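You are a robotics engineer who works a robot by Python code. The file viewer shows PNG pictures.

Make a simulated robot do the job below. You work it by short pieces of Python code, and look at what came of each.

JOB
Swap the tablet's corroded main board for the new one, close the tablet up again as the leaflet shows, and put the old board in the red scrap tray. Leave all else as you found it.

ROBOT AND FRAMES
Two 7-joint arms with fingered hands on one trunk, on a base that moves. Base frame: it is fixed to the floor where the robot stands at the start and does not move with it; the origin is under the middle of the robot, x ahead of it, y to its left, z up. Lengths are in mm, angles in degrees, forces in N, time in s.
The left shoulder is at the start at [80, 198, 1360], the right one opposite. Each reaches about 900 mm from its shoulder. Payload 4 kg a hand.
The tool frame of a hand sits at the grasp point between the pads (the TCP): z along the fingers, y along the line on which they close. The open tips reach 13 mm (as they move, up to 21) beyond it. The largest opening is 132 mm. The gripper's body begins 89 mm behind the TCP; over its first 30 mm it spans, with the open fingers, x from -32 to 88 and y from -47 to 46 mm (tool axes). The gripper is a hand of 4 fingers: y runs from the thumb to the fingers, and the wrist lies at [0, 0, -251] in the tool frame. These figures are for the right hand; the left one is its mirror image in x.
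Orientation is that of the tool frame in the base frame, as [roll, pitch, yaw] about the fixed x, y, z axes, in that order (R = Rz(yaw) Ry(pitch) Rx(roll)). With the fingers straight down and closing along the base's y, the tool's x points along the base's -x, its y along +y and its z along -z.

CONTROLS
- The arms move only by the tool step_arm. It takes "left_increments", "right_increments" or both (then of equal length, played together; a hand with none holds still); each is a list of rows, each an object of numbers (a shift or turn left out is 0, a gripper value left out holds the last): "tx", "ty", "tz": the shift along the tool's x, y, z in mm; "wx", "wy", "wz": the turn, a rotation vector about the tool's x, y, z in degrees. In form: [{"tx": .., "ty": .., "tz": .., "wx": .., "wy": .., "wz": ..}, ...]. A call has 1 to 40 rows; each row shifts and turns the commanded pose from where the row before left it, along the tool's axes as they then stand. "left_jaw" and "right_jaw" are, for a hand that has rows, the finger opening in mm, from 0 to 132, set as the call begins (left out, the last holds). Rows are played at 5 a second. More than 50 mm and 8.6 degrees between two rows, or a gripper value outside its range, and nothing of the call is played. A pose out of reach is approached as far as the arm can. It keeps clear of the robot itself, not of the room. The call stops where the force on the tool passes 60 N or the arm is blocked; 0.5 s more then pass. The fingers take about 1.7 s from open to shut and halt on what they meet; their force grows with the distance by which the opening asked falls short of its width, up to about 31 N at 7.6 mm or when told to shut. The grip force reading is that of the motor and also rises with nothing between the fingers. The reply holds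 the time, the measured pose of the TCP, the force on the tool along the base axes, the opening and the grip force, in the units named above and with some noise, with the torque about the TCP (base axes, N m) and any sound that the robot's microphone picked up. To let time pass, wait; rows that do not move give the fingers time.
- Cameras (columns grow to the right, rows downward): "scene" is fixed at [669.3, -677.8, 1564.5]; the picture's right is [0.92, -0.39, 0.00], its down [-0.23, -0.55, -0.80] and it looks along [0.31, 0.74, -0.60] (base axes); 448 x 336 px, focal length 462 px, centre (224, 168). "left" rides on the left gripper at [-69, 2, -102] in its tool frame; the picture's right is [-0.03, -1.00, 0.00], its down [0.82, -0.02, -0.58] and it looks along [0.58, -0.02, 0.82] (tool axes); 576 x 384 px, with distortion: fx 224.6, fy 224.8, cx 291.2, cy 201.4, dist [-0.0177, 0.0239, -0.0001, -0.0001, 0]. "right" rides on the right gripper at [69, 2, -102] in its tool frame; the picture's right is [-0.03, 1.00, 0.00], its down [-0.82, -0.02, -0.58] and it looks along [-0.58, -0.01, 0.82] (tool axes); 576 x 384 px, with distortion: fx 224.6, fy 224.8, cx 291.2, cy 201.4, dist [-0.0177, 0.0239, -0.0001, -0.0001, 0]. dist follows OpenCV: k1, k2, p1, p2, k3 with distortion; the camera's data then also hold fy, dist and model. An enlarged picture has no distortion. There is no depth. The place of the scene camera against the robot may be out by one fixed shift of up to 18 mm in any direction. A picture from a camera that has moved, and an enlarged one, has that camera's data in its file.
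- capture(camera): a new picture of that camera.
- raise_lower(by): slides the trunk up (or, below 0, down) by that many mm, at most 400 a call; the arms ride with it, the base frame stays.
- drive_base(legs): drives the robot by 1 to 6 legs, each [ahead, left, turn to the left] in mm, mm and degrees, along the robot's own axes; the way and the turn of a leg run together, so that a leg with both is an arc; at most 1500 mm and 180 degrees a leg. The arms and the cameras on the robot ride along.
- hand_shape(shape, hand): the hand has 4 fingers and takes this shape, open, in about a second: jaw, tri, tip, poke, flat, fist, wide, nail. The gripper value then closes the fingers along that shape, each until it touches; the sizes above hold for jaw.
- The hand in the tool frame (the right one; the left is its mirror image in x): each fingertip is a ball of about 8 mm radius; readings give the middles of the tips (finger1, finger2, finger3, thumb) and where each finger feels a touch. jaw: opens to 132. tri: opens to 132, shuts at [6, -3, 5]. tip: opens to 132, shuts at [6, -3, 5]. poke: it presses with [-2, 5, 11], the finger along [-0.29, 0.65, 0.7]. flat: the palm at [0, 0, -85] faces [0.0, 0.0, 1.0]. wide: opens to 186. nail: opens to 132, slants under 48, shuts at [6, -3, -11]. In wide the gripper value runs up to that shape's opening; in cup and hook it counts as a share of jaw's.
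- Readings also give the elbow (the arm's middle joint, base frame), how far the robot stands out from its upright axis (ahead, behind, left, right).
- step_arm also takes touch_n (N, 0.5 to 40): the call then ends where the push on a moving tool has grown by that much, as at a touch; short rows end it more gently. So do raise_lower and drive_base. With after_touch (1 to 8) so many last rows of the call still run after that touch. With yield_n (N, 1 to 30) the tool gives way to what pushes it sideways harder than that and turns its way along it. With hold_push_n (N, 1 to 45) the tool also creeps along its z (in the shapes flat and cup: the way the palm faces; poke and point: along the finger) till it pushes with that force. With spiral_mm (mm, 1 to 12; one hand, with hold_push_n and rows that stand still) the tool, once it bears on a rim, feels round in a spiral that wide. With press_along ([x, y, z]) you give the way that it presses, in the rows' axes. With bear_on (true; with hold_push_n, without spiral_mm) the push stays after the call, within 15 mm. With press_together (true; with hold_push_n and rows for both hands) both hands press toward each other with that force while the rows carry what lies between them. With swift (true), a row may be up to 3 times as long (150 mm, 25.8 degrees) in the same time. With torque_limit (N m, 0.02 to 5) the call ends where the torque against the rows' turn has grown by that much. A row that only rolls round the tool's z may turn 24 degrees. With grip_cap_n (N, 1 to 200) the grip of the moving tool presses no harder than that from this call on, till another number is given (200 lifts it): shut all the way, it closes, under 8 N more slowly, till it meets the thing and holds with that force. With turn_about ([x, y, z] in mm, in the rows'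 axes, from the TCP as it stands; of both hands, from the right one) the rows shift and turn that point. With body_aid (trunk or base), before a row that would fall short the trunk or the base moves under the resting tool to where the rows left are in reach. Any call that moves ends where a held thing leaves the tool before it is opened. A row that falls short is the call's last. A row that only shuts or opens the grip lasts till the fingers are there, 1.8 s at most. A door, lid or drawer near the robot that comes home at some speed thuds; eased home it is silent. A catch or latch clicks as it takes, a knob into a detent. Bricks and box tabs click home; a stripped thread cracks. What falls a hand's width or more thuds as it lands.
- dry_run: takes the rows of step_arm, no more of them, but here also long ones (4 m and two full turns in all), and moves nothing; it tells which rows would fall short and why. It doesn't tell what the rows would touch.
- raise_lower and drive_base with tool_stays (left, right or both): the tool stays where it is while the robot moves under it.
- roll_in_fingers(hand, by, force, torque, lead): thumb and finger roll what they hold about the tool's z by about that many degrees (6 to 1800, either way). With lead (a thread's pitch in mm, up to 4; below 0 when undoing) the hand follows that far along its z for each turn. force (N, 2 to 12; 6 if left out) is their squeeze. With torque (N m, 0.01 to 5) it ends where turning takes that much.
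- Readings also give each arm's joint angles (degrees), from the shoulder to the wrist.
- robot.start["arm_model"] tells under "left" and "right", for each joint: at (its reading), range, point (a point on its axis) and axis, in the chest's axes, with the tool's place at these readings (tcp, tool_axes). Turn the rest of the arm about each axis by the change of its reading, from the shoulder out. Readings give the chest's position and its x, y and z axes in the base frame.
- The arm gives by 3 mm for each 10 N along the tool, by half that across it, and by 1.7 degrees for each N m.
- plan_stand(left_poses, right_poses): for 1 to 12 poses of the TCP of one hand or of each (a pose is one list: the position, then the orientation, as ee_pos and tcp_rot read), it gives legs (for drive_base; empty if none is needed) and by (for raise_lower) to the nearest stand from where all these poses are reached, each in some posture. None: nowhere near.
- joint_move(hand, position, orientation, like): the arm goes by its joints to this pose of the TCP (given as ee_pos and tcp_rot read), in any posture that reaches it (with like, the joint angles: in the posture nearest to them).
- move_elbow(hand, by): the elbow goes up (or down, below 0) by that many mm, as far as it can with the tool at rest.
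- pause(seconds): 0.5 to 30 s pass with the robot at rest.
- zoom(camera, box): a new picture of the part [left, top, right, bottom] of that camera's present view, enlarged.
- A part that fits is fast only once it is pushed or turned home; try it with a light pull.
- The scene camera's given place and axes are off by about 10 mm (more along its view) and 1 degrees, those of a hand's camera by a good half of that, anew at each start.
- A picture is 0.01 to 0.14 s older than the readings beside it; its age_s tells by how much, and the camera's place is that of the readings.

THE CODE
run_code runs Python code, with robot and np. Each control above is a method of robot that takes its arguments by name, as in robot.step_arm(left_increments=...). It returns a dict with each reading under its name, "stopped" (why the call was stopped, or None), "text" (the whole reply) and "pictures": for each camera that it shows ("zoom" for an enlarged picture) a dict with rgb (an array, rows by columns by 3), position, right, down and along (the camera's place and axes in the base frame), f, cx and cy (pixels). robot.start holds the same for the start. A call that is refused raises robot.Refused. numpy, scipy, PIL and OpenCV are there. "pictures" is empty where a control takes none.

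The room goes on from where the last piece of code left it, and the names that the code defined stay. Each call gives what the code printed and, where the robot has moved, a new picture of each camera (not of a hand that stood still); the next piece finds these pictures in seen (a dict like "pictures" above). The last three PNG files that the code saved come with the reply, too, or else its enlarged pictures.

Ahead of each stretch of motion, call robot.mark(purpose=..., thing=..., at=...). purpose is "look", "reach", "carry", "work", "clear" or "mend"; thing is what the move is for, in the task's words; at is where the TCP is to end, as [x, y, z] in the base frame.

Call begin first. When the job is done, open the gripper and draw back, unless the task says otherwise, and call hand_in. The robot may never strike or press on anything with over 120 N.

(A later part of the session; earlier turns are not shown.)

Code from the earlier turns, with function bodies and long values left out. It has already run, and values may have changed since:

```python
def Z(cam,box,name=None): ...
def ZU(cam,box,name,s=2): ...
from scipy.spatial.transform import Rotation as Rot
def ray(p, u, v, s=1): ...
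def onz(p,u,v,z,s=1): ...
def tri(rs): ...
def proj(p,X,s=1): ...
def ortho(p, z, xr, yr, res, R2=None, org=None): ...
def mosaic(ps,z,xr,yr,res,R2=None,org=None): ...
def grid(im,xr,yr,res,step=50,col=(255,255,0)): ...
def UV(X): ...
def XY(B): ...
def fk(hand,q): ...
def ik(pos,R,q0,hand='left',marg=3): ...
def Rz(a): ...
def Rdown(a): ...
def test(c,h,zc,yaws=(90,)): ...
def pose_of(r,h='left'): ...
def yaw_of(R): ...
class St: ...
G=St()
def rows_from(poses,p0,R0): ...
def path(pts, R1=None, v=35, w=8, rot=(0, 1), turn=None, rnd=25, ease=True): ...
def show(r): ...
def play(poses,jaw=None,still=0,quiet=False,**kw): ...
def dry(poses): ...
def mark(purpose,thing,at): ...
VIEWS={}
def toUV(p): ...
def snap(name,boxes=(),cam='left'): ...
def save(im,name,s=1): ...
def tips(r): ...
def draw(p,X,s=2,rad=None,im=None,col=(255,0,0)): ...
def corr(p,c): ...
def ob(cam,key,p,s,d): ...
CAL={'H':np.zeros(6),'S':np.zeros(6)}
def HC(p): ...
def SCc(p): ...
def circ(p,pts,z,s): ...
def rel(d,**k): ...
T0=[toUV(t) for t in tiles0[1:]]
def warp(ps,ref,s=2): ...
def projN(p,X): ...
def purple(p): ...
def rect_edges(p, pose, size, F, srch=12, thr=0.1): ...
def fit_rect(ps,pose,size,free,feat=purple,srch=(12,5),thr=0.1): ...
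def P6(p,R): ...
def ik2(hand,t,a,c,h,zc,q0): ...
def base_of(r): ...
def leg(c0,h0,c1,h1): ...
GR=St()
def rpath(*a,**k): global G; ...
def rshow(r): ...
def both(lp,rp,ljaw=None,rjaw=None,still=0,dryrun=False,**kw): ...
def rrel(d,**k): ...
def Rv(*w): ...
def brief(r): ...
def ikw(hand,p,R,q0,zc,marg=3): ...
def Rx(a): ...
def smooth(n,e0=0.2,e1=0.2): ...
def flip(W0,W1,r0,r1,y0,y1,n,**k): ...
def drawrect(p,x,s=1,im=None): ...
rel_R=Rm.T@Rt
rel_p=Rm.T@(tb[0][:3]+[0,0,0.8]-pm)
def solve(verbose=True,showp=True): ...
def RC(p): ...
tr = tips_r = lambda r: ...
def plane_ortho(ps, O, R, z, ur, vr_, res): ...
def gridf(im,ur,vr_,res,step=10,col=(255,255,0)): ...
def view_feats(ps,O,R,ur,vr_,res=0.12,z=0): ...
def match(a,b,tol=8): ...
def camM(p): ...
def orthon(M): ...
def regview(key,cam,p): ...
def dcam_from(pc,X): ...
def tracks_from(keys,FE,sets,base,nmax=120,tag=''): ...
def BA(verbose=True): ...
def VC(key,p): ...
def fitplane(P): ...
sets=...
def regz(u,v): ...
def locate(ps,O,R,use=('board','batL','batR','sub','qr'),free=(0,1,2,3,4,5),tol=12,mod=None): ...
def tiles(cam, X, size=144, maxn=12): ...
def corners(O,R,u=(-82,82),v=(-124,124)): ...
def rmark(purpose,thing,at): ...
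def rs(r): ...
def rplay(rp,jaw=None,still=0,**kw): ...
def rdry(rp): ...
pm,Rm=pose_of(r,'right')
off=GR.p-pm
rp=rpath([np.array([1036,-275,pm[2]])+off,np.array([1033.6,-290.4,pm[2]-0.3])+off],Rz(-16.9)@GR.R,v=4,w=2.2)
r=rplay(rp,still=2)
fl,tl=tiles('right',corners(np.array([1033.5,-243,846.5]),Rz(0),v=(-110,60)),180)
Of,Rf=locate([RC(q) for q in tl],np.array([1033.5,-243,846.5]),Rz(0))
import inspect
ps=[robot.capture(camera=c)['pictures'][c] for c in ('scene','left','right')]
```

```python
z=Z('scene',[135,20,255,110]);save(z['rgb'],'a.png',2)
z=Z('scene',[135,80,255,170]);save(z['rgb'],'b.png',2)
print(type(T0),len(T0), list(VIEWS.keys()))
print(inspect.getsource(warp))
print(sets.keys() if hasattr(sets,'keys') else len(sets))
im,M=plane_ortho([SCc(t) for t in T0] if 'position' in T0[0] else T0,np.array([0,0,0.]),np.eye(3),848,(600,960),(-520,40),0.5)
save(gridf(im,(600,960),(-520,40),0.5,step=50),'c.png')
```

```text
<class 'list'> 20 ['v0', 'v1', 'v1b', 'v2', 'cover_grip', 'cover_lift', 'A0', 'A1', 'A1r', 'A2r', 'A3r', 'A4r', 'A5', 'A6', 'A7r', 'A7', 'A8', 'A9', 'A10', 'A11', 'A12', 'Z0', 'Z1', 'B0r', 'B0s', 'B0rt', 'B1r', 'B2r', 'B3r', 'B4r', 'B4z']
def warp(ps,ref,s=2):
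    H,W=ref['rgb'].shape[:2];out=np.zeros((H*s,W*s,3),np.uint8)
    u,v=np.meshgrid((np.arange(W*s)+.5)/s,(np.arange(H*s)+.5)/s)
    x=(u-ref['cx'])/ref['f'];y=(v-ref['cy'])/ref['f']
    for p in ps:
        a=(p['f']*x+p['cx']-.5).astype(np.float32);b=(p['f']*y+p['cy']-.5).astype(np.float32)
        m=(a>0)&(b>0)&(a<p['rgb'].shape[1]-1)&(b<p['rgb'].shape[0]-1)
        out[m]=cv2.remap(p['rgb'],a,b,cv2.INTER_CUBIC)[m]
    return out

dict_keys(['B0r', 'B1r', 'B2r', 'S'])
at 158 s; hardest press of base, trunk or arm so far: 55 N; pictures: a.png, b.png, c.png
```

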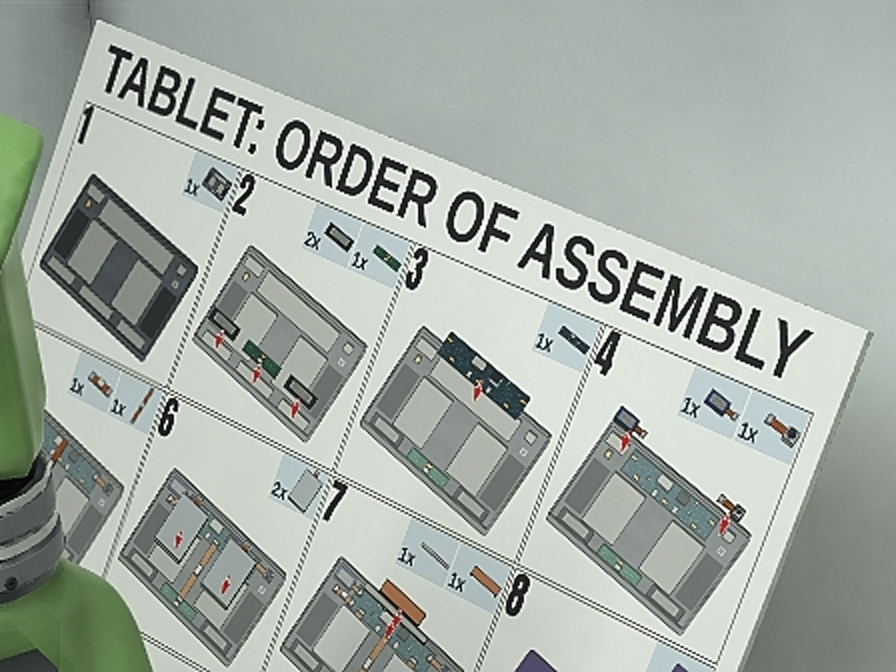

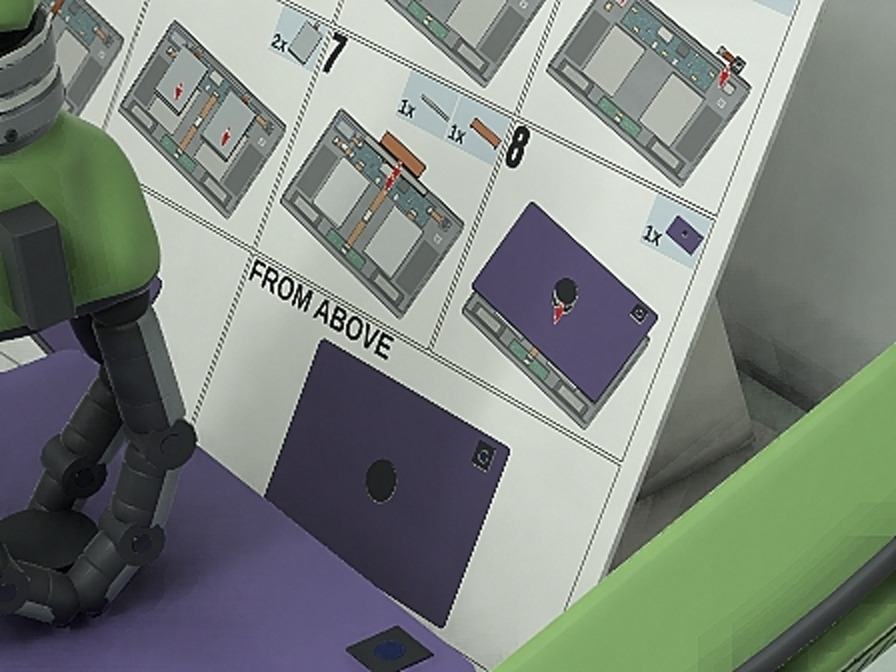

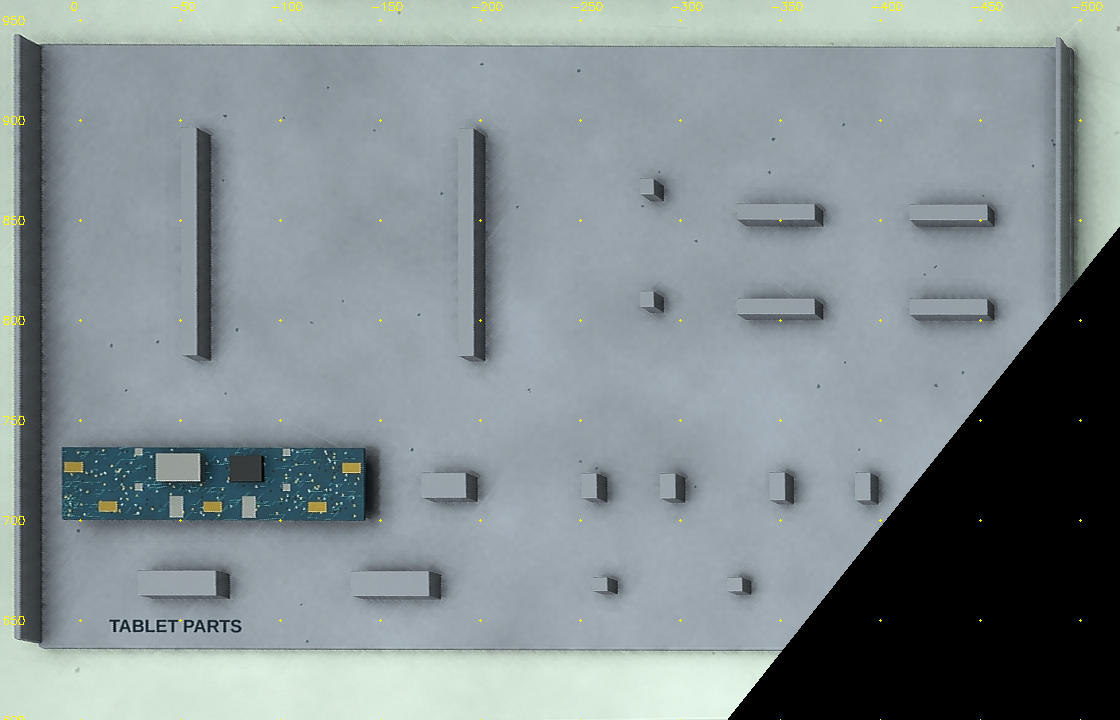

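```python
print(rel_p, Rot.from_matrix(G.R@rel_R).as_rotvec(degrees=True), G.p+G.R@rel_p)
tgt=np.array([837,-129,869.])
lp=path([[845,-105,905],[837,-129,885],tgt],v=25,rnd=30)
p0=GR.p.copy()
rp=[(p0+[0,0,dz],GR.R) for dz in (0,0.5,3,8,16,28,42,55,65,70)]
print(len(lp))
both(lp,rp,dryrun=True)
```

```text
[-0.88  1.05 11.81] [-0.18 -0.12 -0.2 ] [868.54  -3.15 930.43]
9
10 every row is in reach
left fingertips at the last pose, as now bent (base frame): [[824.0, 118.0, 866.0], [836.0, 83.0, 866.0], [846.0, 84.0, 867.0], [844.0, 123.0, 867.0]]
right fingertips at the last pose, as now bent (base frame): [[994.0, -42.0, 915.0], [985.0, -7.0, 916.0], [1152.0, 37.0, 916.0], [1161.0, 2.0, 916.0]]
at 158 s; hardest press of base, trunk or arm so far: 55 N; pictures: scene
```

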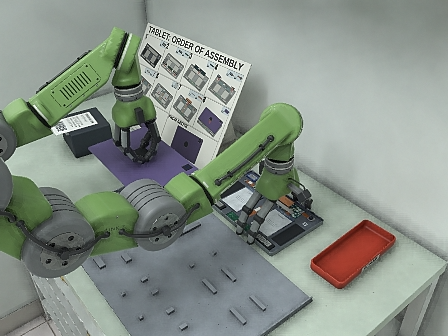

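```python
mark('carry','back cover to the parts mat',[837,-129,863])
r=both(lp,rp,rjaw=172)
if not r['stopped']:
    r=play([(G.p+[0,0,-2*i],G.R) for i in range(1,6)],touch_n=2.0)
```

```text
t 161.0 stop: None | pos [ 836.43 -125.7   869.8 ] err [-0.57  3.3   0.8 ] yaw 262.6 rerr [0. 0. 0.] | F [-0.48 -0.59  0.  ] T [-0.02 -0.   -0.03] | w 6.8 gf 22.2
    left_touch: [[-17.9, 12.6, 2.0], [15.9, 5.0, 5.0], [15.8, -2.1, 3.0], [-16.9, -5.5, 0.6]]
    left joints allow a turn about the tool's z of: [140.0, -220.0]
    right joints allow a turn about the tool's z of: [240.0, -120.0]
    hardest press of base, trunk or arm so far: 55 N
    stops so far: 3
RIGHT pos [1032.91 -289.46  912.7 ] err [ 0.15  0.49 -0.4 ] yaw 269.3 rerr [-0.3  -0.3  -0.15] | F [-1.03 -0.34  0.7 ] T [ 0.01 -0.01  0.02] | w 171.6 gf 0.2 {}
t 162.5 stop: stopped in row 5 (left hand): the force on the tool changed by as much as was asked; the commanded pose now lies on the row's line, as far along as the tool got | pos [ 838.   -126.03  864.3 ] err [0. 0. 0.] yaw 262.5 rerr [-0.11 -0.09 -0.09] | F [-0.85 -0.8   0.1 ] T [-0.03 -0.04  0.  ] | w 6.7 gf 22.2
    left_touch: [[-17.0, 13.6, 1.7], [16.1, 6.6, 5.6], [16.3, -1.1, 2.5], [-16.4, -6.4, 1.1]]
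    left joints allow a turn about the tool's z of: [140.0, -220.0]
    hardest press of base, trunk or arm so far: 55 N
    stops so far: 3
    stopped in row 5 (left hand): the force on the tool changed by as much as was asked; the commanded pose now lies on the row's line, as far along as the tool got
at 162 s; hardest press of base, trunk or arm so far: 55 N; pictures: scene, right, left
```

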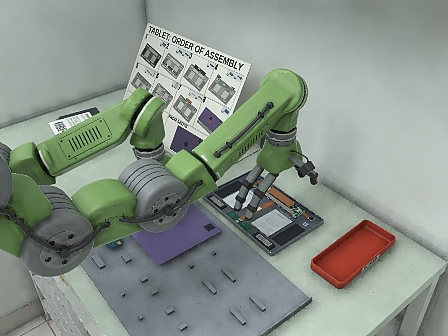

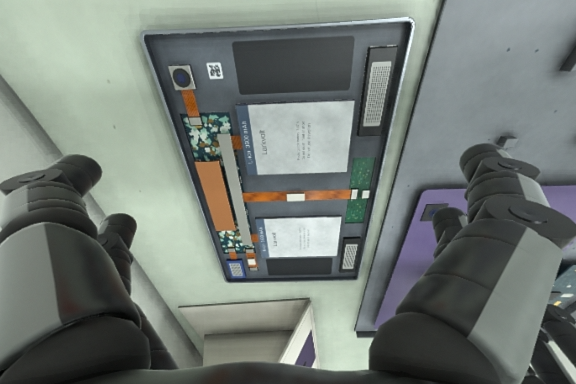

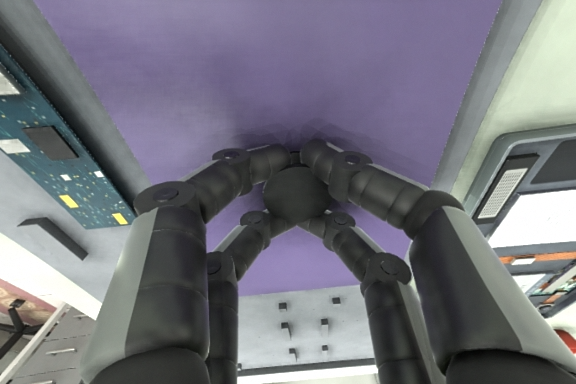

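```python
mark('clear','back cover',[850,-126,925])
p0=G.p.copy();G.p[1]-=0
lp=[(p0+[du,0,dz],G.R) for du,dz in ((0,1),(0,3),(0,4),(0,6),(0,14),(0,28),(3,44),(8,56),(12,61))]
r=play(lp,jaw=48)
r=robot.hand_shape(shape='poke',hand='left');G.last=r
r=robot.hand_shape(shape='nail',hand='right');G.last=r
print(r['text'])
```

```text
t 164.8 stop: None | pos [ 850.03 -126.05  925.8 ] err [ 0.03 -0.02  0.5 ] yaw 262.7 rerr [ 0.  -0.   0.1] | F [0.83 0.39 0.4 ] T [ 0.02 -0.04 -0.02] | w 48.3 gf 0.1
    left joints allow a turn about the tool's z of: [140.0, -230.0]
    hardest press of base, trunk or arm so far: 55 N
    stops so far: 3
time_s: 167.3
left_ee_pos: [852.7, 106.1, 925.7]
left_tcp_rot: [-177.7, -3.0, -81.8]
left_ft_force: [-0.3, 0.0, -0.5]
left_ft_torque: [0.03, -0.01, -0.03]
left_grip_width: 0.0
left_grip_force: 0.0
left_shape: poke
left_fingertips: [[-17.9, 10.9, -32.4], [17.7, 10.8, -32.6], [17.8, -10.4, -33.1], [-0.5, -0.2, 6.3]]
left_joint angles: [-44.3, 32.4, 41.8, 40.7, 124.0, 146.0, -45.4]
left_elbow: [547.1, 138.3, 1081.2]
right_ee_pos: [1072.7, -2.9, 912.6]
right_tcp_rot: [-179.7, -0.3, -75.2]
right_ft_force: [0.1, -0.8, -0.1]
right_ft_torque: [0.02, 0.01, -0.04]
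right_grip_width: 131.9
right_grip_force: 0.0
right_shape: nail
right_fingertips: [[17.6, 74.9, 5.3], [-17.7, 75.7, 5.3], [-17.8, -74.3, 5.8], [17.8, -74.4, 5.0]]
right_joint angles: [25.0, 30.3, 40.5, 44.3, 115.4, 152.8, -63.8]
right_elbow: [787.9, -78.7, 1069.3]
trunk travel left (down, up): [-645.0, 195.0]
robot x, y, heading: [350.0, -47.7, 40.7]
stands out: [666.0, 275.0, 291.0, 521.0]
chest position: [356.7, -48.8, 1235.3]
chest axes: [[0.7625, 0.647, -0.0029], [-0.647, 0.7625, 0.0019], [0.0035, 0.0004, 1.0]]
hardest press of base, trunk or arm so far: 55 N
stops so far: 3
at 167 s; hardest press of base, trunk or arm so far: 55 N; pictures: scene, right, left
```

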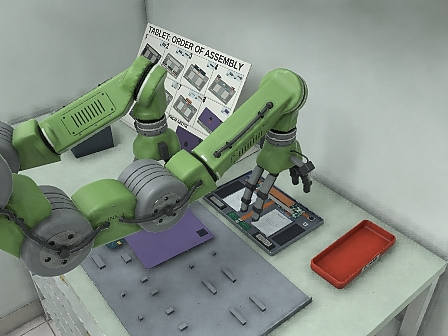

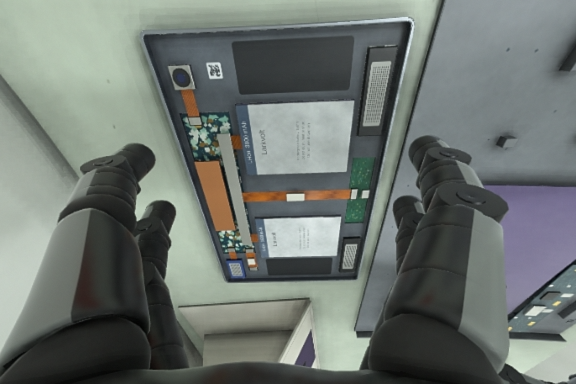

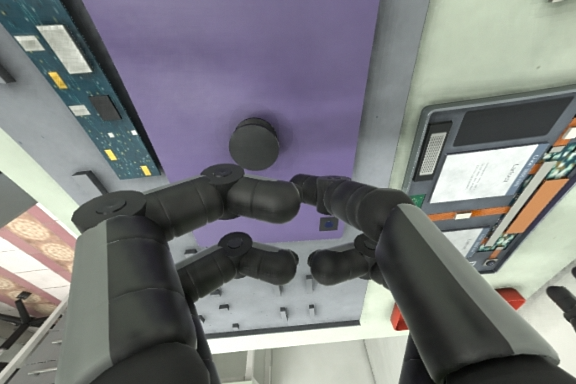

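```python
full,ts=tiles('right',corners(Of,Rf),size=144)
psR=[RC(t) for t in ts];print(len(ts))
Ob,Rb=locate(psR,Of,Rf)
fullL,tsL=tiles('left',corners(Of,Rf,u=(-82,82),v=(-30,124)),size=144)
psL=[HC(t) for t in tsL];print(len(tsL))
try: ObL,RbL=locate(psL,Of,Rf)
except Exception as e: print(e)
VIEWS['C0']=dict(R=ts,L=tsL,fullR=full,fullL=fullL,r=G.last)
ur,vr=(25,85),(-122,122)
im,M=plane_ortho(psR,Ob,Rb,1.5,ur,vr,0.15);save(gridf(im,ur,vr,0.15),'a.png')
im,M=plane_ortho(psL,ObL,RbL,1.5,ur,vr,0.15);save(gridf(im,ur,vr,0.15),'b.png')
```

```text
9
locate n 1327 inl 1058 med 0.08 [1035.17 -242.6   845.69] [ 0.31 -0.21  0.25]
6
locate n 180 inl 177 med 0.09 [1035.26 -240.81  845.55] [ 0.27 -0.03 -0.03]
at 167 s; hardest press of base, trunk or arm so far: 55 N; pictures: a.png, b.png
```

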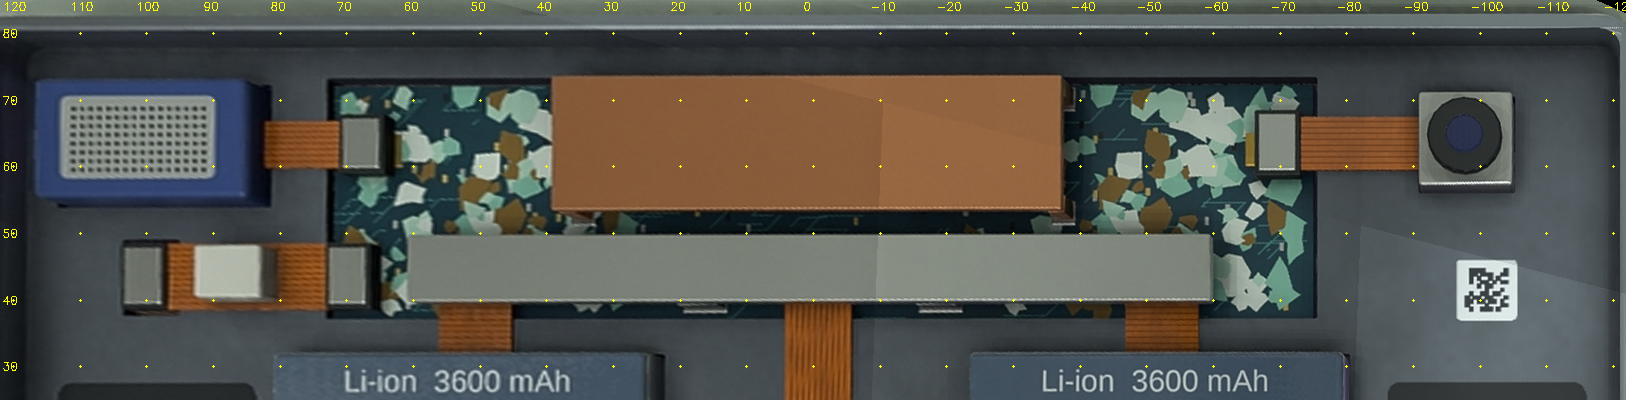

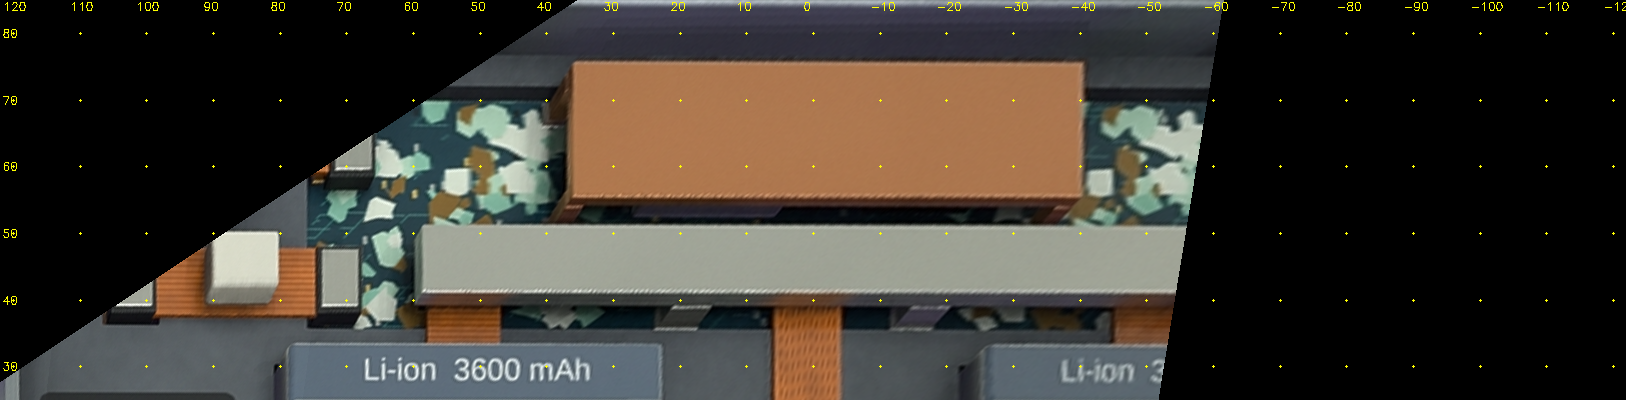

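```python
Ob=np.array([1035.2,-241.7,845.6]);Rb=Rz(0.15)
def B(u,v,z): return Ob+Rb@np.array([u,v,z],float)
tgt=B(55,6,32)
rp=rpath([tgt],R1=Rdown(270.15),v=20)
if rdry(rp):
    rmark('reach','copper plate',B(62,6,2))
    r=rplay(rp,jaw=30,still=1)
    print(r['right_fingertips'])
    z=Z('right',[200,110,380,230]);save(z['rgb'],'a.png',1.5)
    save(robot.capture(camera='left')['pictures']['left']['rgb'],'b.png',2)
```

```text
6 every row is in reach
t 169.2 | R [1092.7  -235.89  875.9 ] err [ 2.52 -0.34 -1.7 ] rerr [-0.2  -0.5  -0.35] F [-0.56  0.98 -0.1 ] T [-0.   -0.01  0.02] w 41.7 gf 2.7 | LF [ 0.56  0.16 -0.4 ] | touch None
[[17.6, 24.4, -10.9], [-18.1, 24.2, -11.4], [-17.2, -22.9, -11.1], [18.2, -26.9, -11.1]]
at 169 s; hardest press of base, trunk or arm so far: 55 N; pictures: scene, right, a.png, b.png
```

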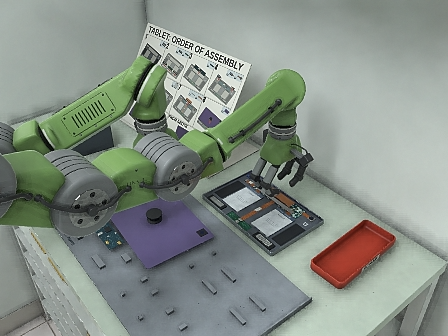

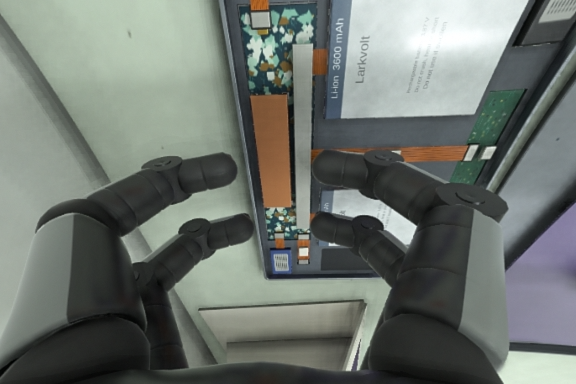

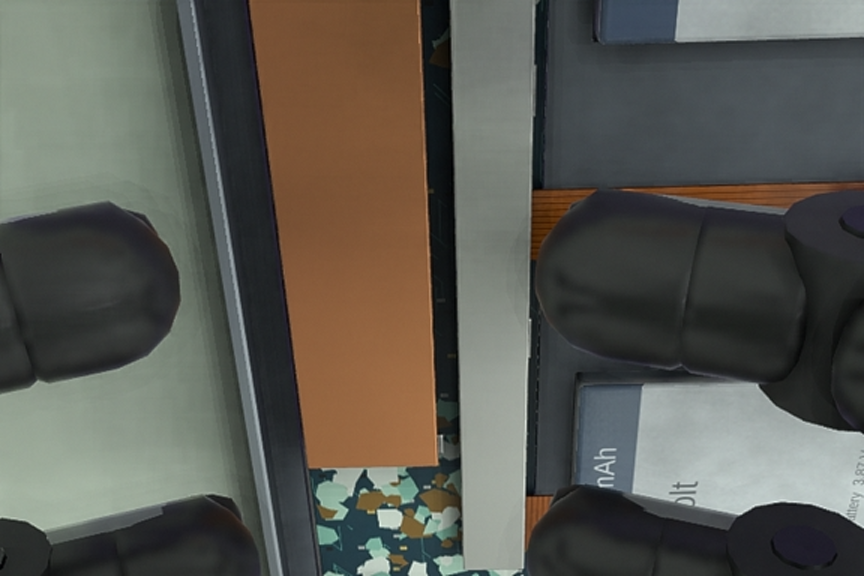

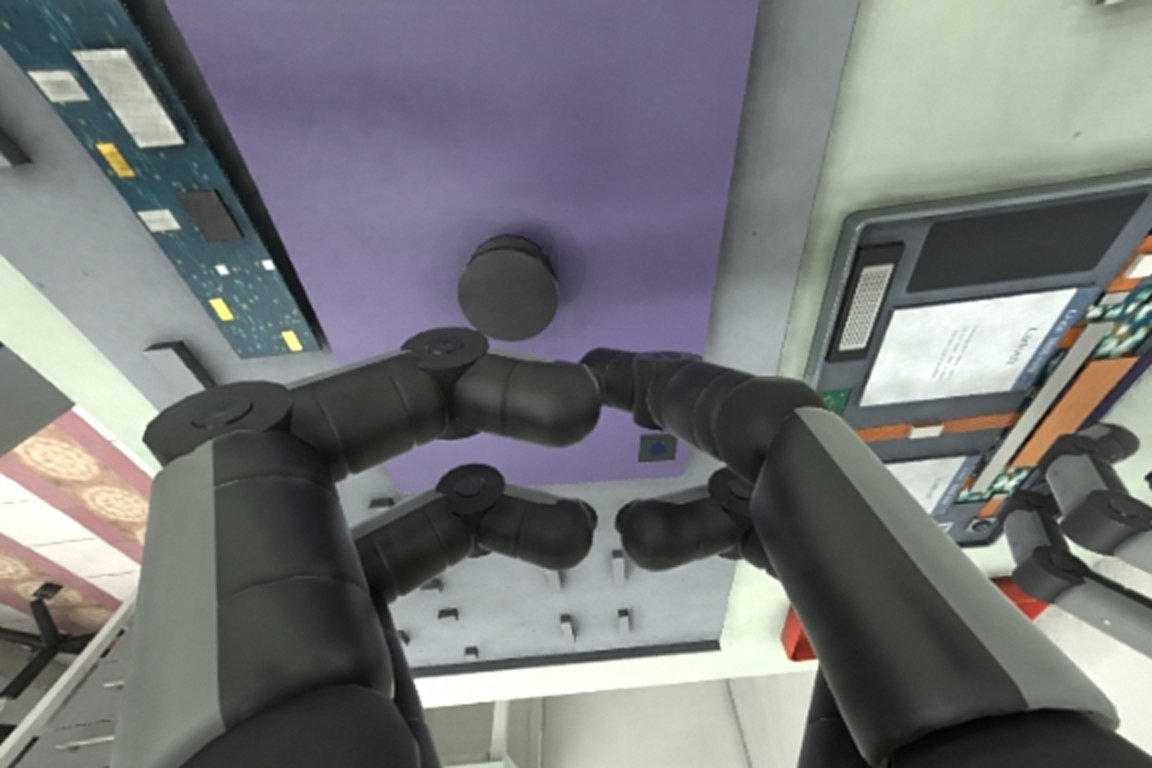

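```python
c=robot.capture(camera='right');print({k:c[k] for k in c if k.startswith('right')})
z=Z('right',[215,135,365,255]);save(z['rgb'],'a.png',1.5)
z=Z('left',[480,195,576,300]);save(z['rgb'],'b.png',1.6)
z=Z('scene',[240,160,310,212]);save(z['rgb'],'c.png',2)
```

```text
{}
at 169 s; hardest press of base, trunk or arm so far: 55 N; pictures: a.png, b.png, c.png
```

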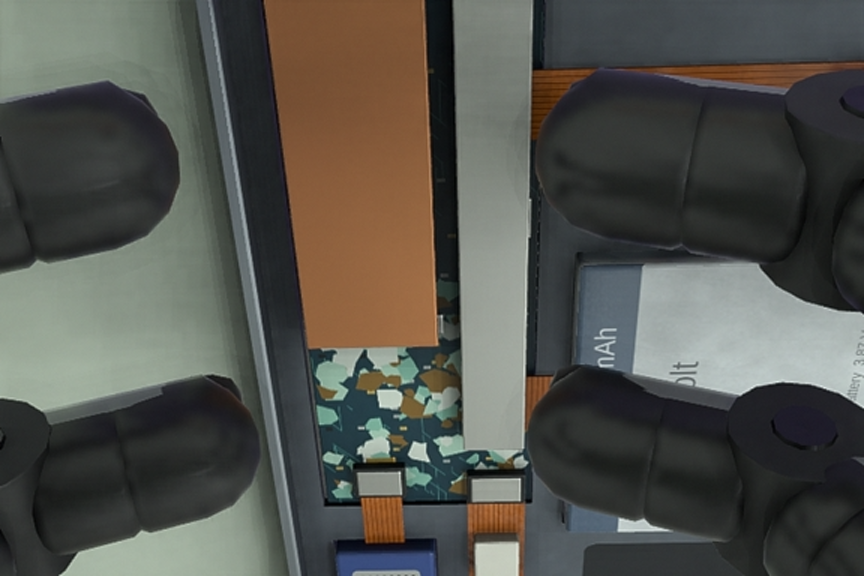

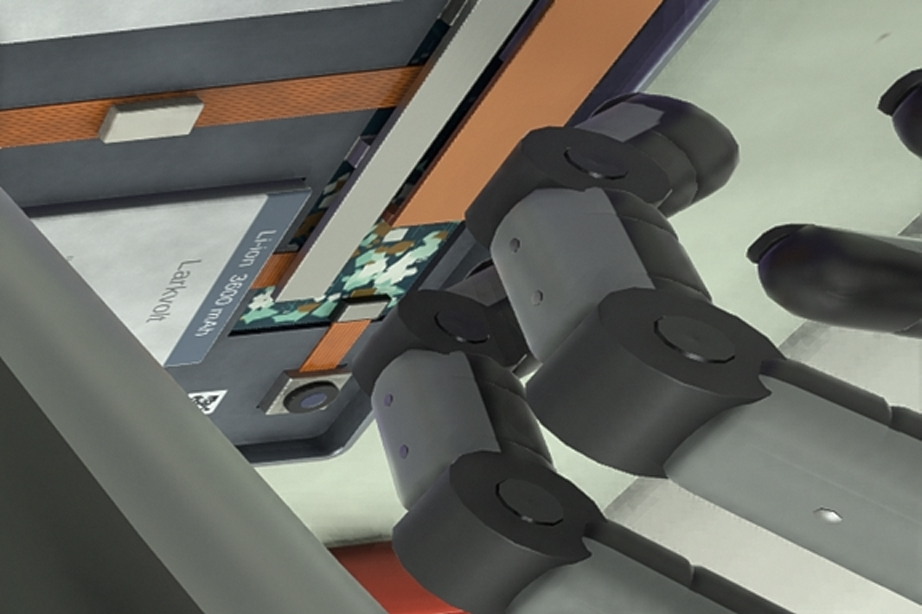

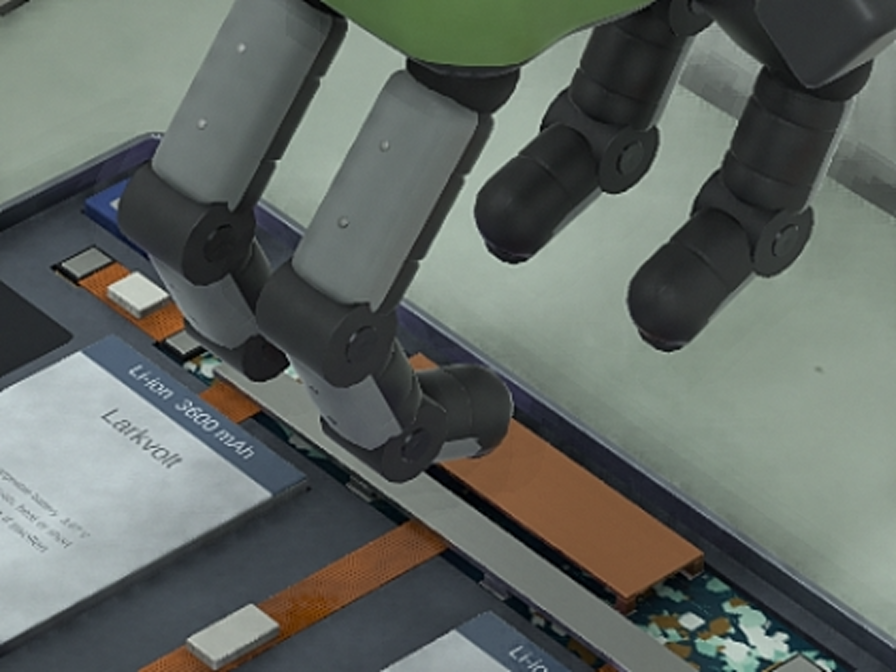

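```python
def Rlean(yaw,tilt,az):  # tool z leaning by tilt toward azimuth az
    ax=np.array([np.sin(np.radians(az)),-np.cos(np.radians(az)),0])
    return Rot.from_rotvec(ax*np.radians(tilt)).as_matrix()@Rdown(yaw)
tipL=np.array([-0.5,-0.2,6.3])
def holdpose(u,v,zs,R): return B(u,v,zs+8.5)-R@tipL
for yaw,tilt,az in [(255,35,-17),(255,42,-17),(240,40,-17),(262,40,-10),(255,48,-17)]:
    R=Rlean(yaw,tilt,az);p=holdpose(0,90,0,R)
    print(yaw,tilt,az,'z',R[:,2],'cam',p+R@[-69,2,-102],'wrist',p+R@[0,0,-251],'knuck',p+R@[0,55,-45],p+R@[0,-55,-45],'fdir',R@[0.29,0.65,0.7])
    lp=path([p+[-30,5,40],p+[0,0,6]],R1=R,v=30,rnd=30)
    print(len(lp),robot.dry_run(left_increments=rows_from(lp,G.p,G.R))['text'].split('\n')[0])
```

```text
255 35 -17 z [ 0.55 -0.17 -0.82] cam [991.96 -67.05 940.18] wrist [ 893.54 -108.99 1064.76] knuck [ 962.91 -132.21  864.49] [1050.15 -154.87  927.55] fdir [-0.21 -0.26 -0.94]
9 every row is in reach
255 42 -17 z [ 0.64 -0.2  -0.74] cam [982.4  -64.12 931.51] wrist [ 870.04 -101.81 1045.19] knuck [ 962.24 -132.    855.32] [1041.48 -152.22  928.88] fdir [-0.1  -0.3  -0.95]
9 every row is in reach
240 40 -17 z [ 0.61 -0.19 -0.77] cam [997.77 -70.02 945.59] wrist [ 876.45 -103.7  1051.01] knuck [ 967.43 -118.58  858.75] [1038.72 -166.25  927.65] fdir [-0.12 -0.11 -0.99]
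10 every row is in reach
262 40 -10 z [ 0.63 -0.11 -0.77] cam [974.82 -71.66 934.11] wrist [ 871.86 -123.46 1051.09] knuck [ 960.46 -141.03  857.95] [1044.07 -151.87  928.61] fdir [-0.09 -0.3  -0.95]
9 every row is in reach
255 48 -17 z [ 0.71 -0.22 -0.67] cam [975.05 -61.88 923.16] wrist [ 851.84  -96.24 1026.13] knuck [ 962.51 -132.09  847.44] [1033.98 -149.92  929.14] fdir [-0.   -0.33 -0.94]
9 every row is in reach
at 169 s; hardest press of base, trunk or arm so far: 55 N; pictures: scene
```

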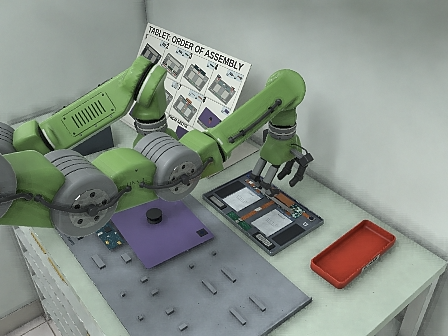

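```python
rr=robot.pause(seconds=0.5);G.last=rr
print(rr['right_fingertips'],rr['right_grip_width'],rr['left_fingertips'])
pl=HC(toUV(robot.capture(camera='left')['pictures']['left']));pL,RL=pose_of(rr,'left')
def onx(p,uv,x,P,R):
    o,d=p['position'],ray(p,*uv) if len(inspect.signature(ray).parameters)>=3 else ray(p,uv)
    if isinstance(d,tuple): d=d[1]
    o=R.T@(o-P);d=R.T@d;return o+d*(x-o[0])/d[0]
for uv,x in [((222,175),-27),((112,205),-28),((236,241),9),((366,241),9),((335,180),-12)]:
    print(uv,onx(pl,uv,x,pL,RL))
pr=RC(toUV(robot.capture(camera='right')['pictures']['right']));pR,RR=pose_of(rr,'right')
for uv,x in [((161,163),27),((383,156),27),((470,198),28),((194,225),-9),((355,223),-9)]:
    print(uv,onx(pr,uv,x,pR,RR))
```

```text
[[18.3, 22.5, -11.5], [-17.8, 22.4, -10.9], [-17.2, -22.9, -11.1], [18.6, -23.7, -11.7]] 30.2 [[-17.9, 10.9, -32.4], [17.7, 10.8, -32.6], [17.8, -10.4, -33.1], [-0.5, -0.2, 6.3]]
(222, 175) [-27.    29.57 -31.51]
(112, 205) [-28.    54.13 -50.44]
(236, 241) [  9.    30.04 -27.23]
(366, 241) [  9.   -29.   -26.73]
(335, 180) [-12.   -15.11  -8.  ]
(161, 163) [ 27.   -47.2  -20.98]
(383, 156) [ 27.    43.4  -19.53]
(470, 198) [ 28.    57.49 -51.45]
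(194, 225) [ -9.   -44.63 -18.48]
(355, 223) [ -9.    37.04 -19.38]
at 170 s; hardest press of base, trunk or arm so far: 55 N; pictures: scene
```

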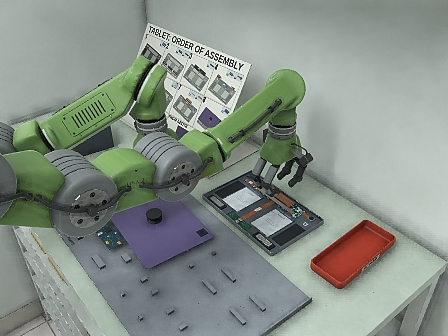

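```python
for yaw,tilt,az in [(262,26,-15),(262,30,-15),(262,33,-15)]:
    R=Rlean(yaw,tilt,az);p=holdpose(-4,90,0,R)
    print(yaw,tilt,az,'cam',p+R@[-69,2,-102],'wrist',p+R@[0,0,-251],'knuck',[p+R@k for k in ([18,30,-28],[-18,30,-28],[18,54,-50])])
    lp=path([p+[-30,5,40],p+[0,0,-6]],R1=R,v=30,rnd=30)
    print(len(lp),robot.dry_run(left_increments=rows_from(lp,G.p,G.R))['text'].split('\n')[0])
# leaflet plane from the left camera + scene: corners
sc=SCc(toUV(robot.capture(camera='scene')['pictures']['scene']))
for uv in [(251,64),(211,178),(148,23)]:
    o,d=ray(sc,*uv);print(uv,o+d*(-66-o[1])/d[1])
```

```text
262 26 -15 cam [993.49 -71.56 946.82] wrist [ 921.76 -122.99 1085.3 ] knuck [array([ 986.67, -162.66,  872.78]), array([ 992.11, -127.13,  870.85]), array([ 955.92, -157.45,  882.11])]
9 every row is in reach
262 30 -15 cam [987.38 -69.92 942.62] wrist [ 906.45 -118.89 1076.86] knuck [array([ 985.51, -162.35,  869.94]), array([ 991.08, -126.85,  867.75]), array([ 954.2 , -156.99,  877.09])]
9 every row is in reach
262 33 -15 cam [982.99 -68.74 939.19] wrist [ 895.36 -115.91 1069.82] knuck [array([ 984.76, -162.15,  867.77]), array([ 990.45, -126.68,  865.38]), array([ 953.13, -156.7 ,  873.25])]
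9 every row is in reach
(251, 64) [1147.06  -66.   1114.06]
(211, 178) [1021.32  -66.    839.02]
(148, 23) [ 887.6  -66.  1265.8]
at 170 s; hardest press of base, trunk or arm so far: 55 N; pictures: scene
```

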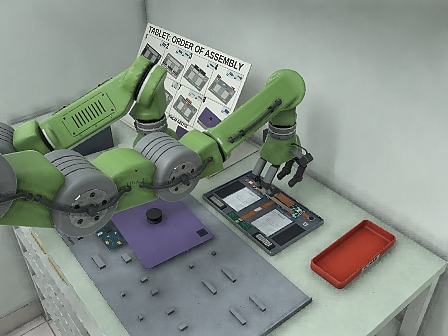

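```python
zt=toUV(Z('right',[200,130,380,250]));p=RC(zt)
def camtool(p0):  # tool pose implied by the camera data of a raw (uncorrected) right picture
    M=np.stack([p0['right'],p0['down'],p0['along']],1)
    return p0['position'],M
o,M=camtool(zt);pR,RR=pose_of(rr,'right')
print('cam in tool',RR.T@(o-pR),(RR.T@M).T, CAL['R'])
T=np.array([[18,23,-11.3],[-18,23,-11.3],[-18,-23,-11.3],[18,-23,-11.3]])@RR.T+pR
im=draw(p,T,s=2,rad=8);save(im,'a.png');print(robot.start['pictures']['right'].keys())
```

```text
cam in tool [  68.76    1.85 -102.68] [[-0.03  1.   -0.  ]
 [-0.82 -0.02 -0.58]
 [-0.58 -0.02  0.82]] [ 5.31  2.99 -0.01 -0.48 -0.01 -0.11]
dict_keys(['position', 'right', 'down', 'along', 'f', 'cx', 'cy', 'fy', 'dist', 'model', 'age_s', 'rgb'])
at 170 s; hardest press of base, trunk or arm so far: 55 N; pictures: a.png
```

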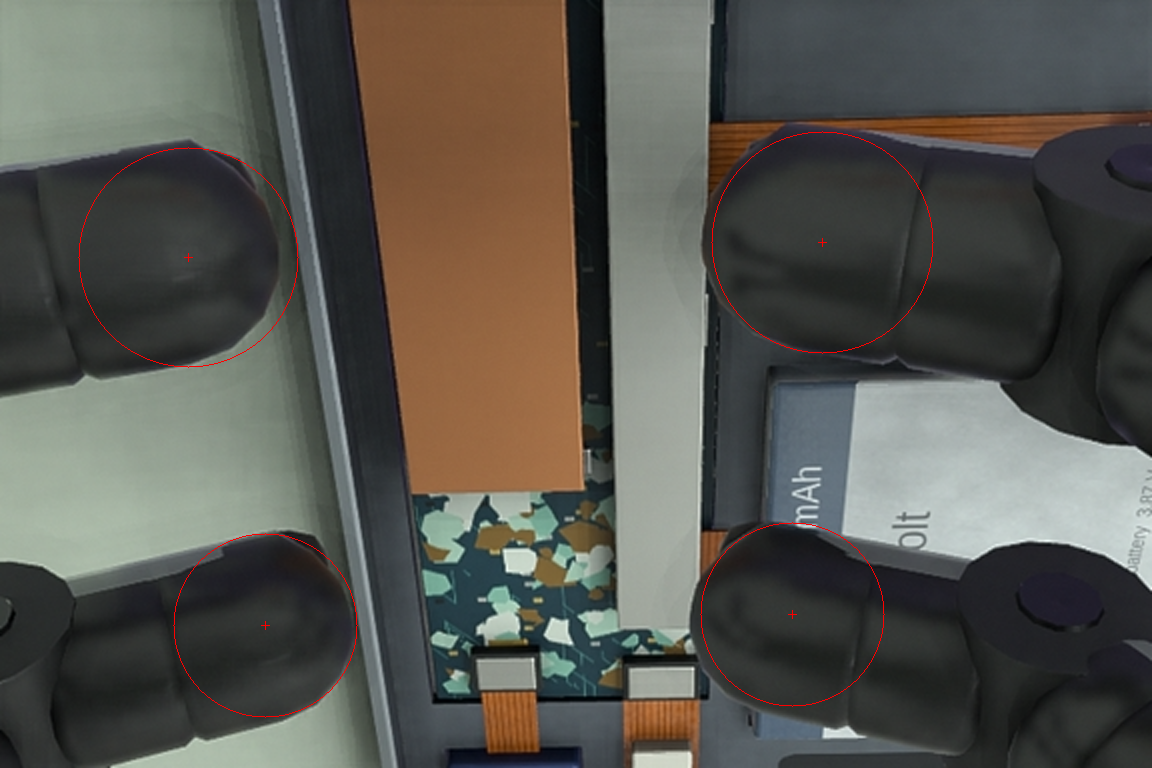

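```python
zl=HC(toUV(Z('left',[540,215,576,275])));zs_=SCc(toUV(Z('scene',[272,168,304,192])))
T=np.array([[18,22.5,-11.3],[-18,22.5,-11.3],[-17.8,-22.9,-11.3],[18.2,-23.7,-11.3]])
def ov(p,s):
    im=draw(p,T@RR.T+pR,s=s,rad=8)
    N=np.array([t+[dx,-np.sign(t[1])*3,9] for t in T for dx in (-3,3)])
    return draw(p,N@RR.T+pR,s=s,im=im,col=(0,255,0))
save(ov(zl,2),'a.png');save(ov(zs_,2.5),'b.png')
print(zl['position'],zs_['position'],pR)
```

```text
[ 847.7   -55.09 1020.98] [ 470.97 -830.35 1550.43] [1092.63 -235.77  876.3 ]
at 170 s; hardest press of base, trunk or arm so far: 55 N; pictures: a.png, b.png
```

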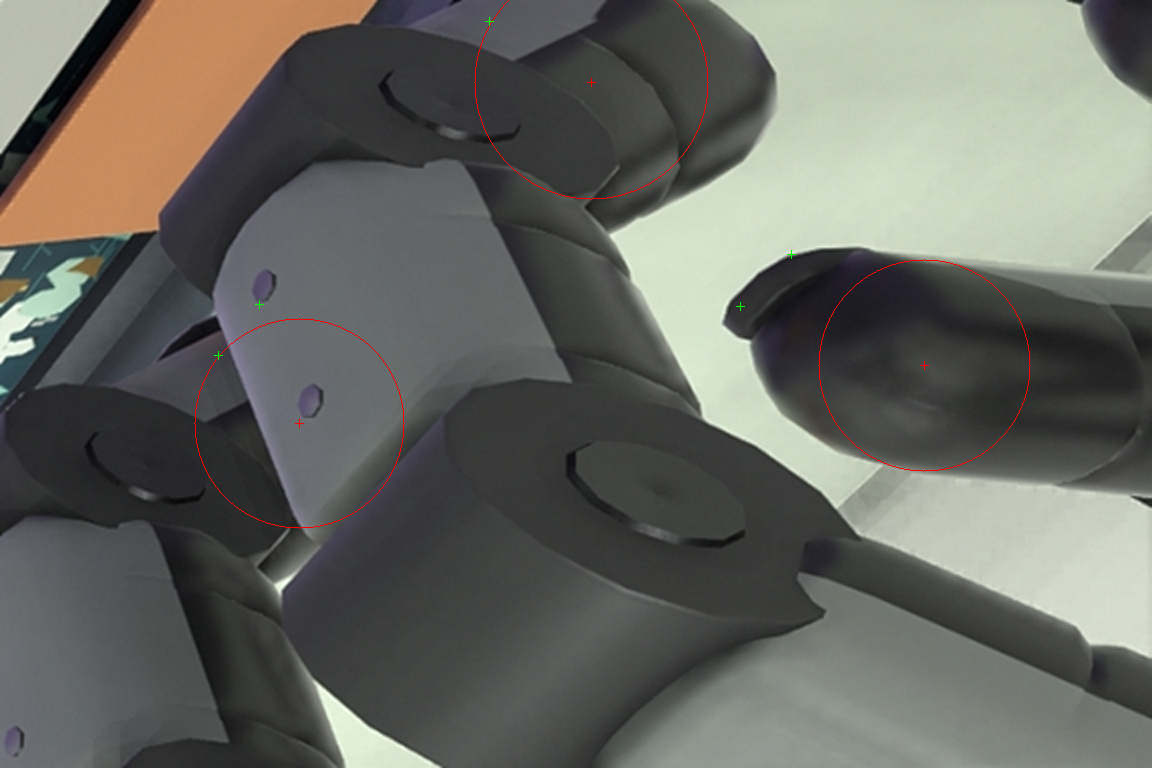

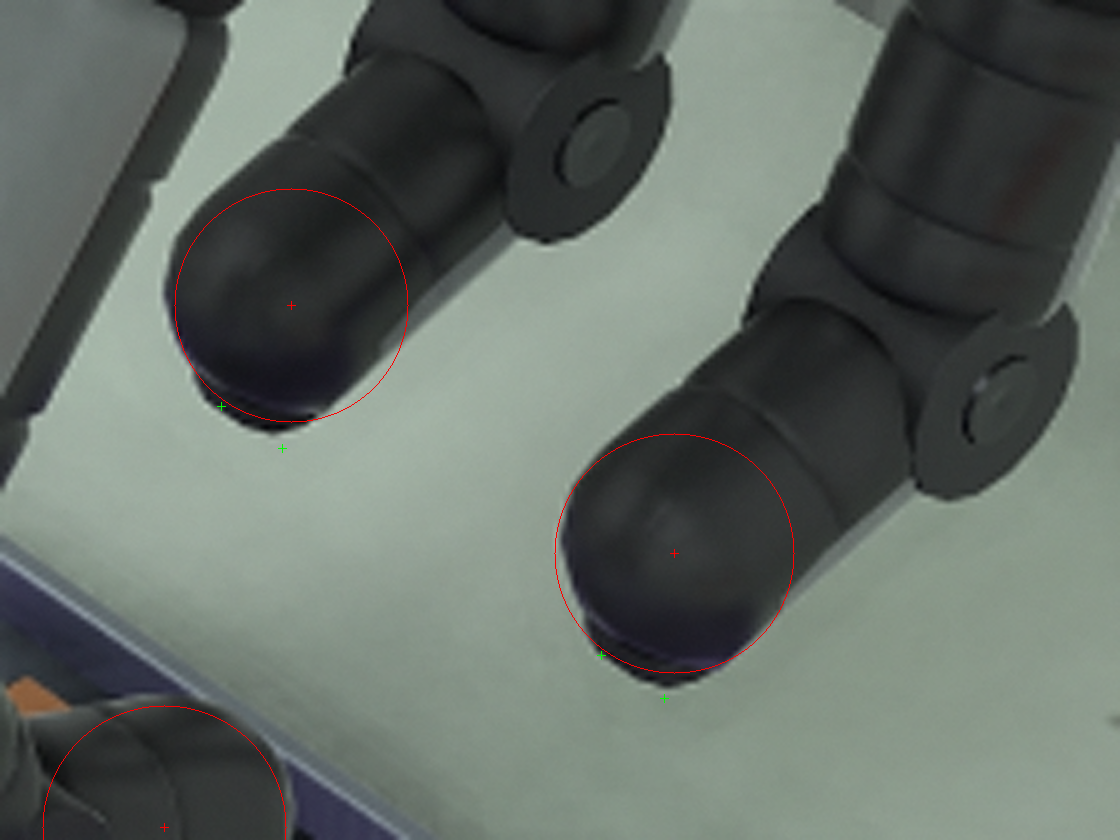

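```python
RLh=Rlean(262,27,-15);ph=holdpose(-4,90,0,RLh)
lp=path([ph+[-35,5,45],ph+[0,0,14],ph+[0,0,5]],R1=RLh,v=30,rnd=30)
for tilt in (0,5,8):
    Rp=Rlean(180.15,tilt,0);pp=B(62.5,0,1.5+10.2)-Rp@[18,0,5]
    rp=rpath([pp+[0,0,10]],R1=Rp,v=20)
    print(tilt,pp);both(lp,rp+[(pp-[0,0,3],Rp)],dryrun=True)
```

```text
0 [1115.7  -241.49  862.3 ]
16 every row is in reach
left fingertips at the last pose, as now bent (base frame): [[1004.0, 144.0, 889.0], [1008.0, 108.0, 891.0], [1027.0, 111.0, 901.0], [1033.0, 128.0, 860.0]]
right fingertips at the last pose, as now bent (base frame): [[1117.0, 83.0, 869.0], [1152.0, 93.0, 869.0], [1164.0, 48.0, 869.0], [1130.0, 38.0, 869.0]]
5 [1115.2  -241.49  863.85]
17 every row is in reach
left fingertips at the last pose, as now bent (base frame): [[1004.0, 144.0, 889.0], [1008.0, 108.0, 891.0], [1027.0, 111.0, 901.0], [1033.0, 128.0, 860.0]]
right fingertips at the last pose, as now bent (base frame): [[1116.0, 82.0, 869.0], [1151.0, 92.0, 872.0], [1163.0, 48.0, 872.0], [1129.0, 37.0, 869.0]]
8 [1114.83 -241.49  864.76]
17 every row is in reach
left fingertips at the last pose, as now bent (base frame): [[1004.0, 144.0, 889.0], [1008.0, 108.0, 891.0], [1027.0, 111.0, 901.0], [1033.0, 128.0, 860.0]]
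right fingertips at the last pose, as now bent (base frame): [[1115.0, 82.0, 869.0], [1149.0, 92.0, 874.0], [1162.0, 47.0, 874.0], [1128.0, 37.0, 869.0]]
at 170 s; hardest press of base, trunk or arm so far: 55 N; pictures: scene
```

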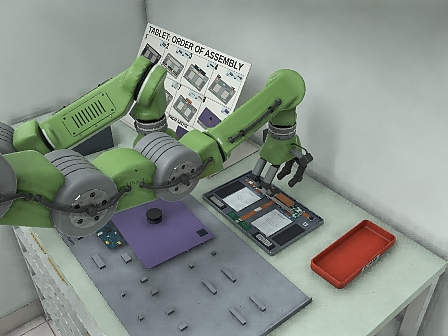

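```python
Rp=Rdown(180.15);pp=B(62.5,0,1.5+10.2)-Rp@[18,0,5]
rp=rpath([pp+[0,0,10]],R1=Rp,v=20)
rmark('reach','copper plate, with the left hand steadying the tablet',pp)
r=both(lp,rp,rjaw=72)
def press_left(F=15,n=5):
    return play([],still=n,hold_push_n=F,bear_on=True,press_along=[float(x) for x in G.R.T@[0,0,-1.]])
if not r['stopped']:
    r=play([(G.p+[0,0,-2*i],G.R) for i in range(1,6)],touch_n=2.0)
    print(r['right_fingertips'],r['left_fingertips'],r.get('left_touch'))
```

```text
t 173.9 stop: None | pos [1030.77 -151.99  864.9 ] err [ 2.82 -0.55  0.25] yaw 261.3 rerr [0.19 0.1  0.05] | F [-0.09  0.44 -0.6 ] T [-0.   -0.01 -0.02] | w 0.0 gf 0.1
    left joints allow a turn about the tool's z of: [160.0, -180.0]
    right joints allow a turn about the tool's z of: [110.0, -230.0]
    hardest press of base, trunk or arm so far: 55 N
    stops so far: 3
RIGHT pos [1116.31 -241.71  872.1 ] err [ 0.61 -0.22 -0.2 ] yaw 180.0 rerr [-0.1  -0.3  -0.15] | F [ 0.24 -0.27 -0.1 ] T [0.03 0.03 0.  ] | w 72.6 gf 0.0 {}
t 175.4 stop: stopped in row 5 (left hand): the force on the tool changed by as much as was asked; the commanded pose now lies on the row's line, as far along as the tool got | pos [1030.44 -151.69  858.8 ] err [0. 0. 0.] yaw 261.3 rerr [0.19 0.1  0.05] | F [0.33 0.43 0.1 ] T [ 0.02 -0.01 -0.01] | w 0.0 gf 0.1
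    left joints allow a turn about the tool's z of: [160.0, -180.0]
    hardest press of base, trunk or arm so far: 55 N
    stops so far: 3
    stopped in row 5 (left hand): the force on the tool changed by as much as was asked; the commanded pose now lies on the row's line, as far along as the tool got
[[17.5, 44.4, 5.2], [-17.7, 44.5, 5.6], [-17.5, -44.5, 5.3], [17.6, -43.9, 5.3]] [[-17.9, 10.9, -32.4], [17.7, 10.8, -32.6], [17.8, -10.4, -33.1], [-0.5, -0.2, 6.3]] None
at 175 s; hardest press of base, trunk or arm so far: 55 N; pictures: scene, right, left
```

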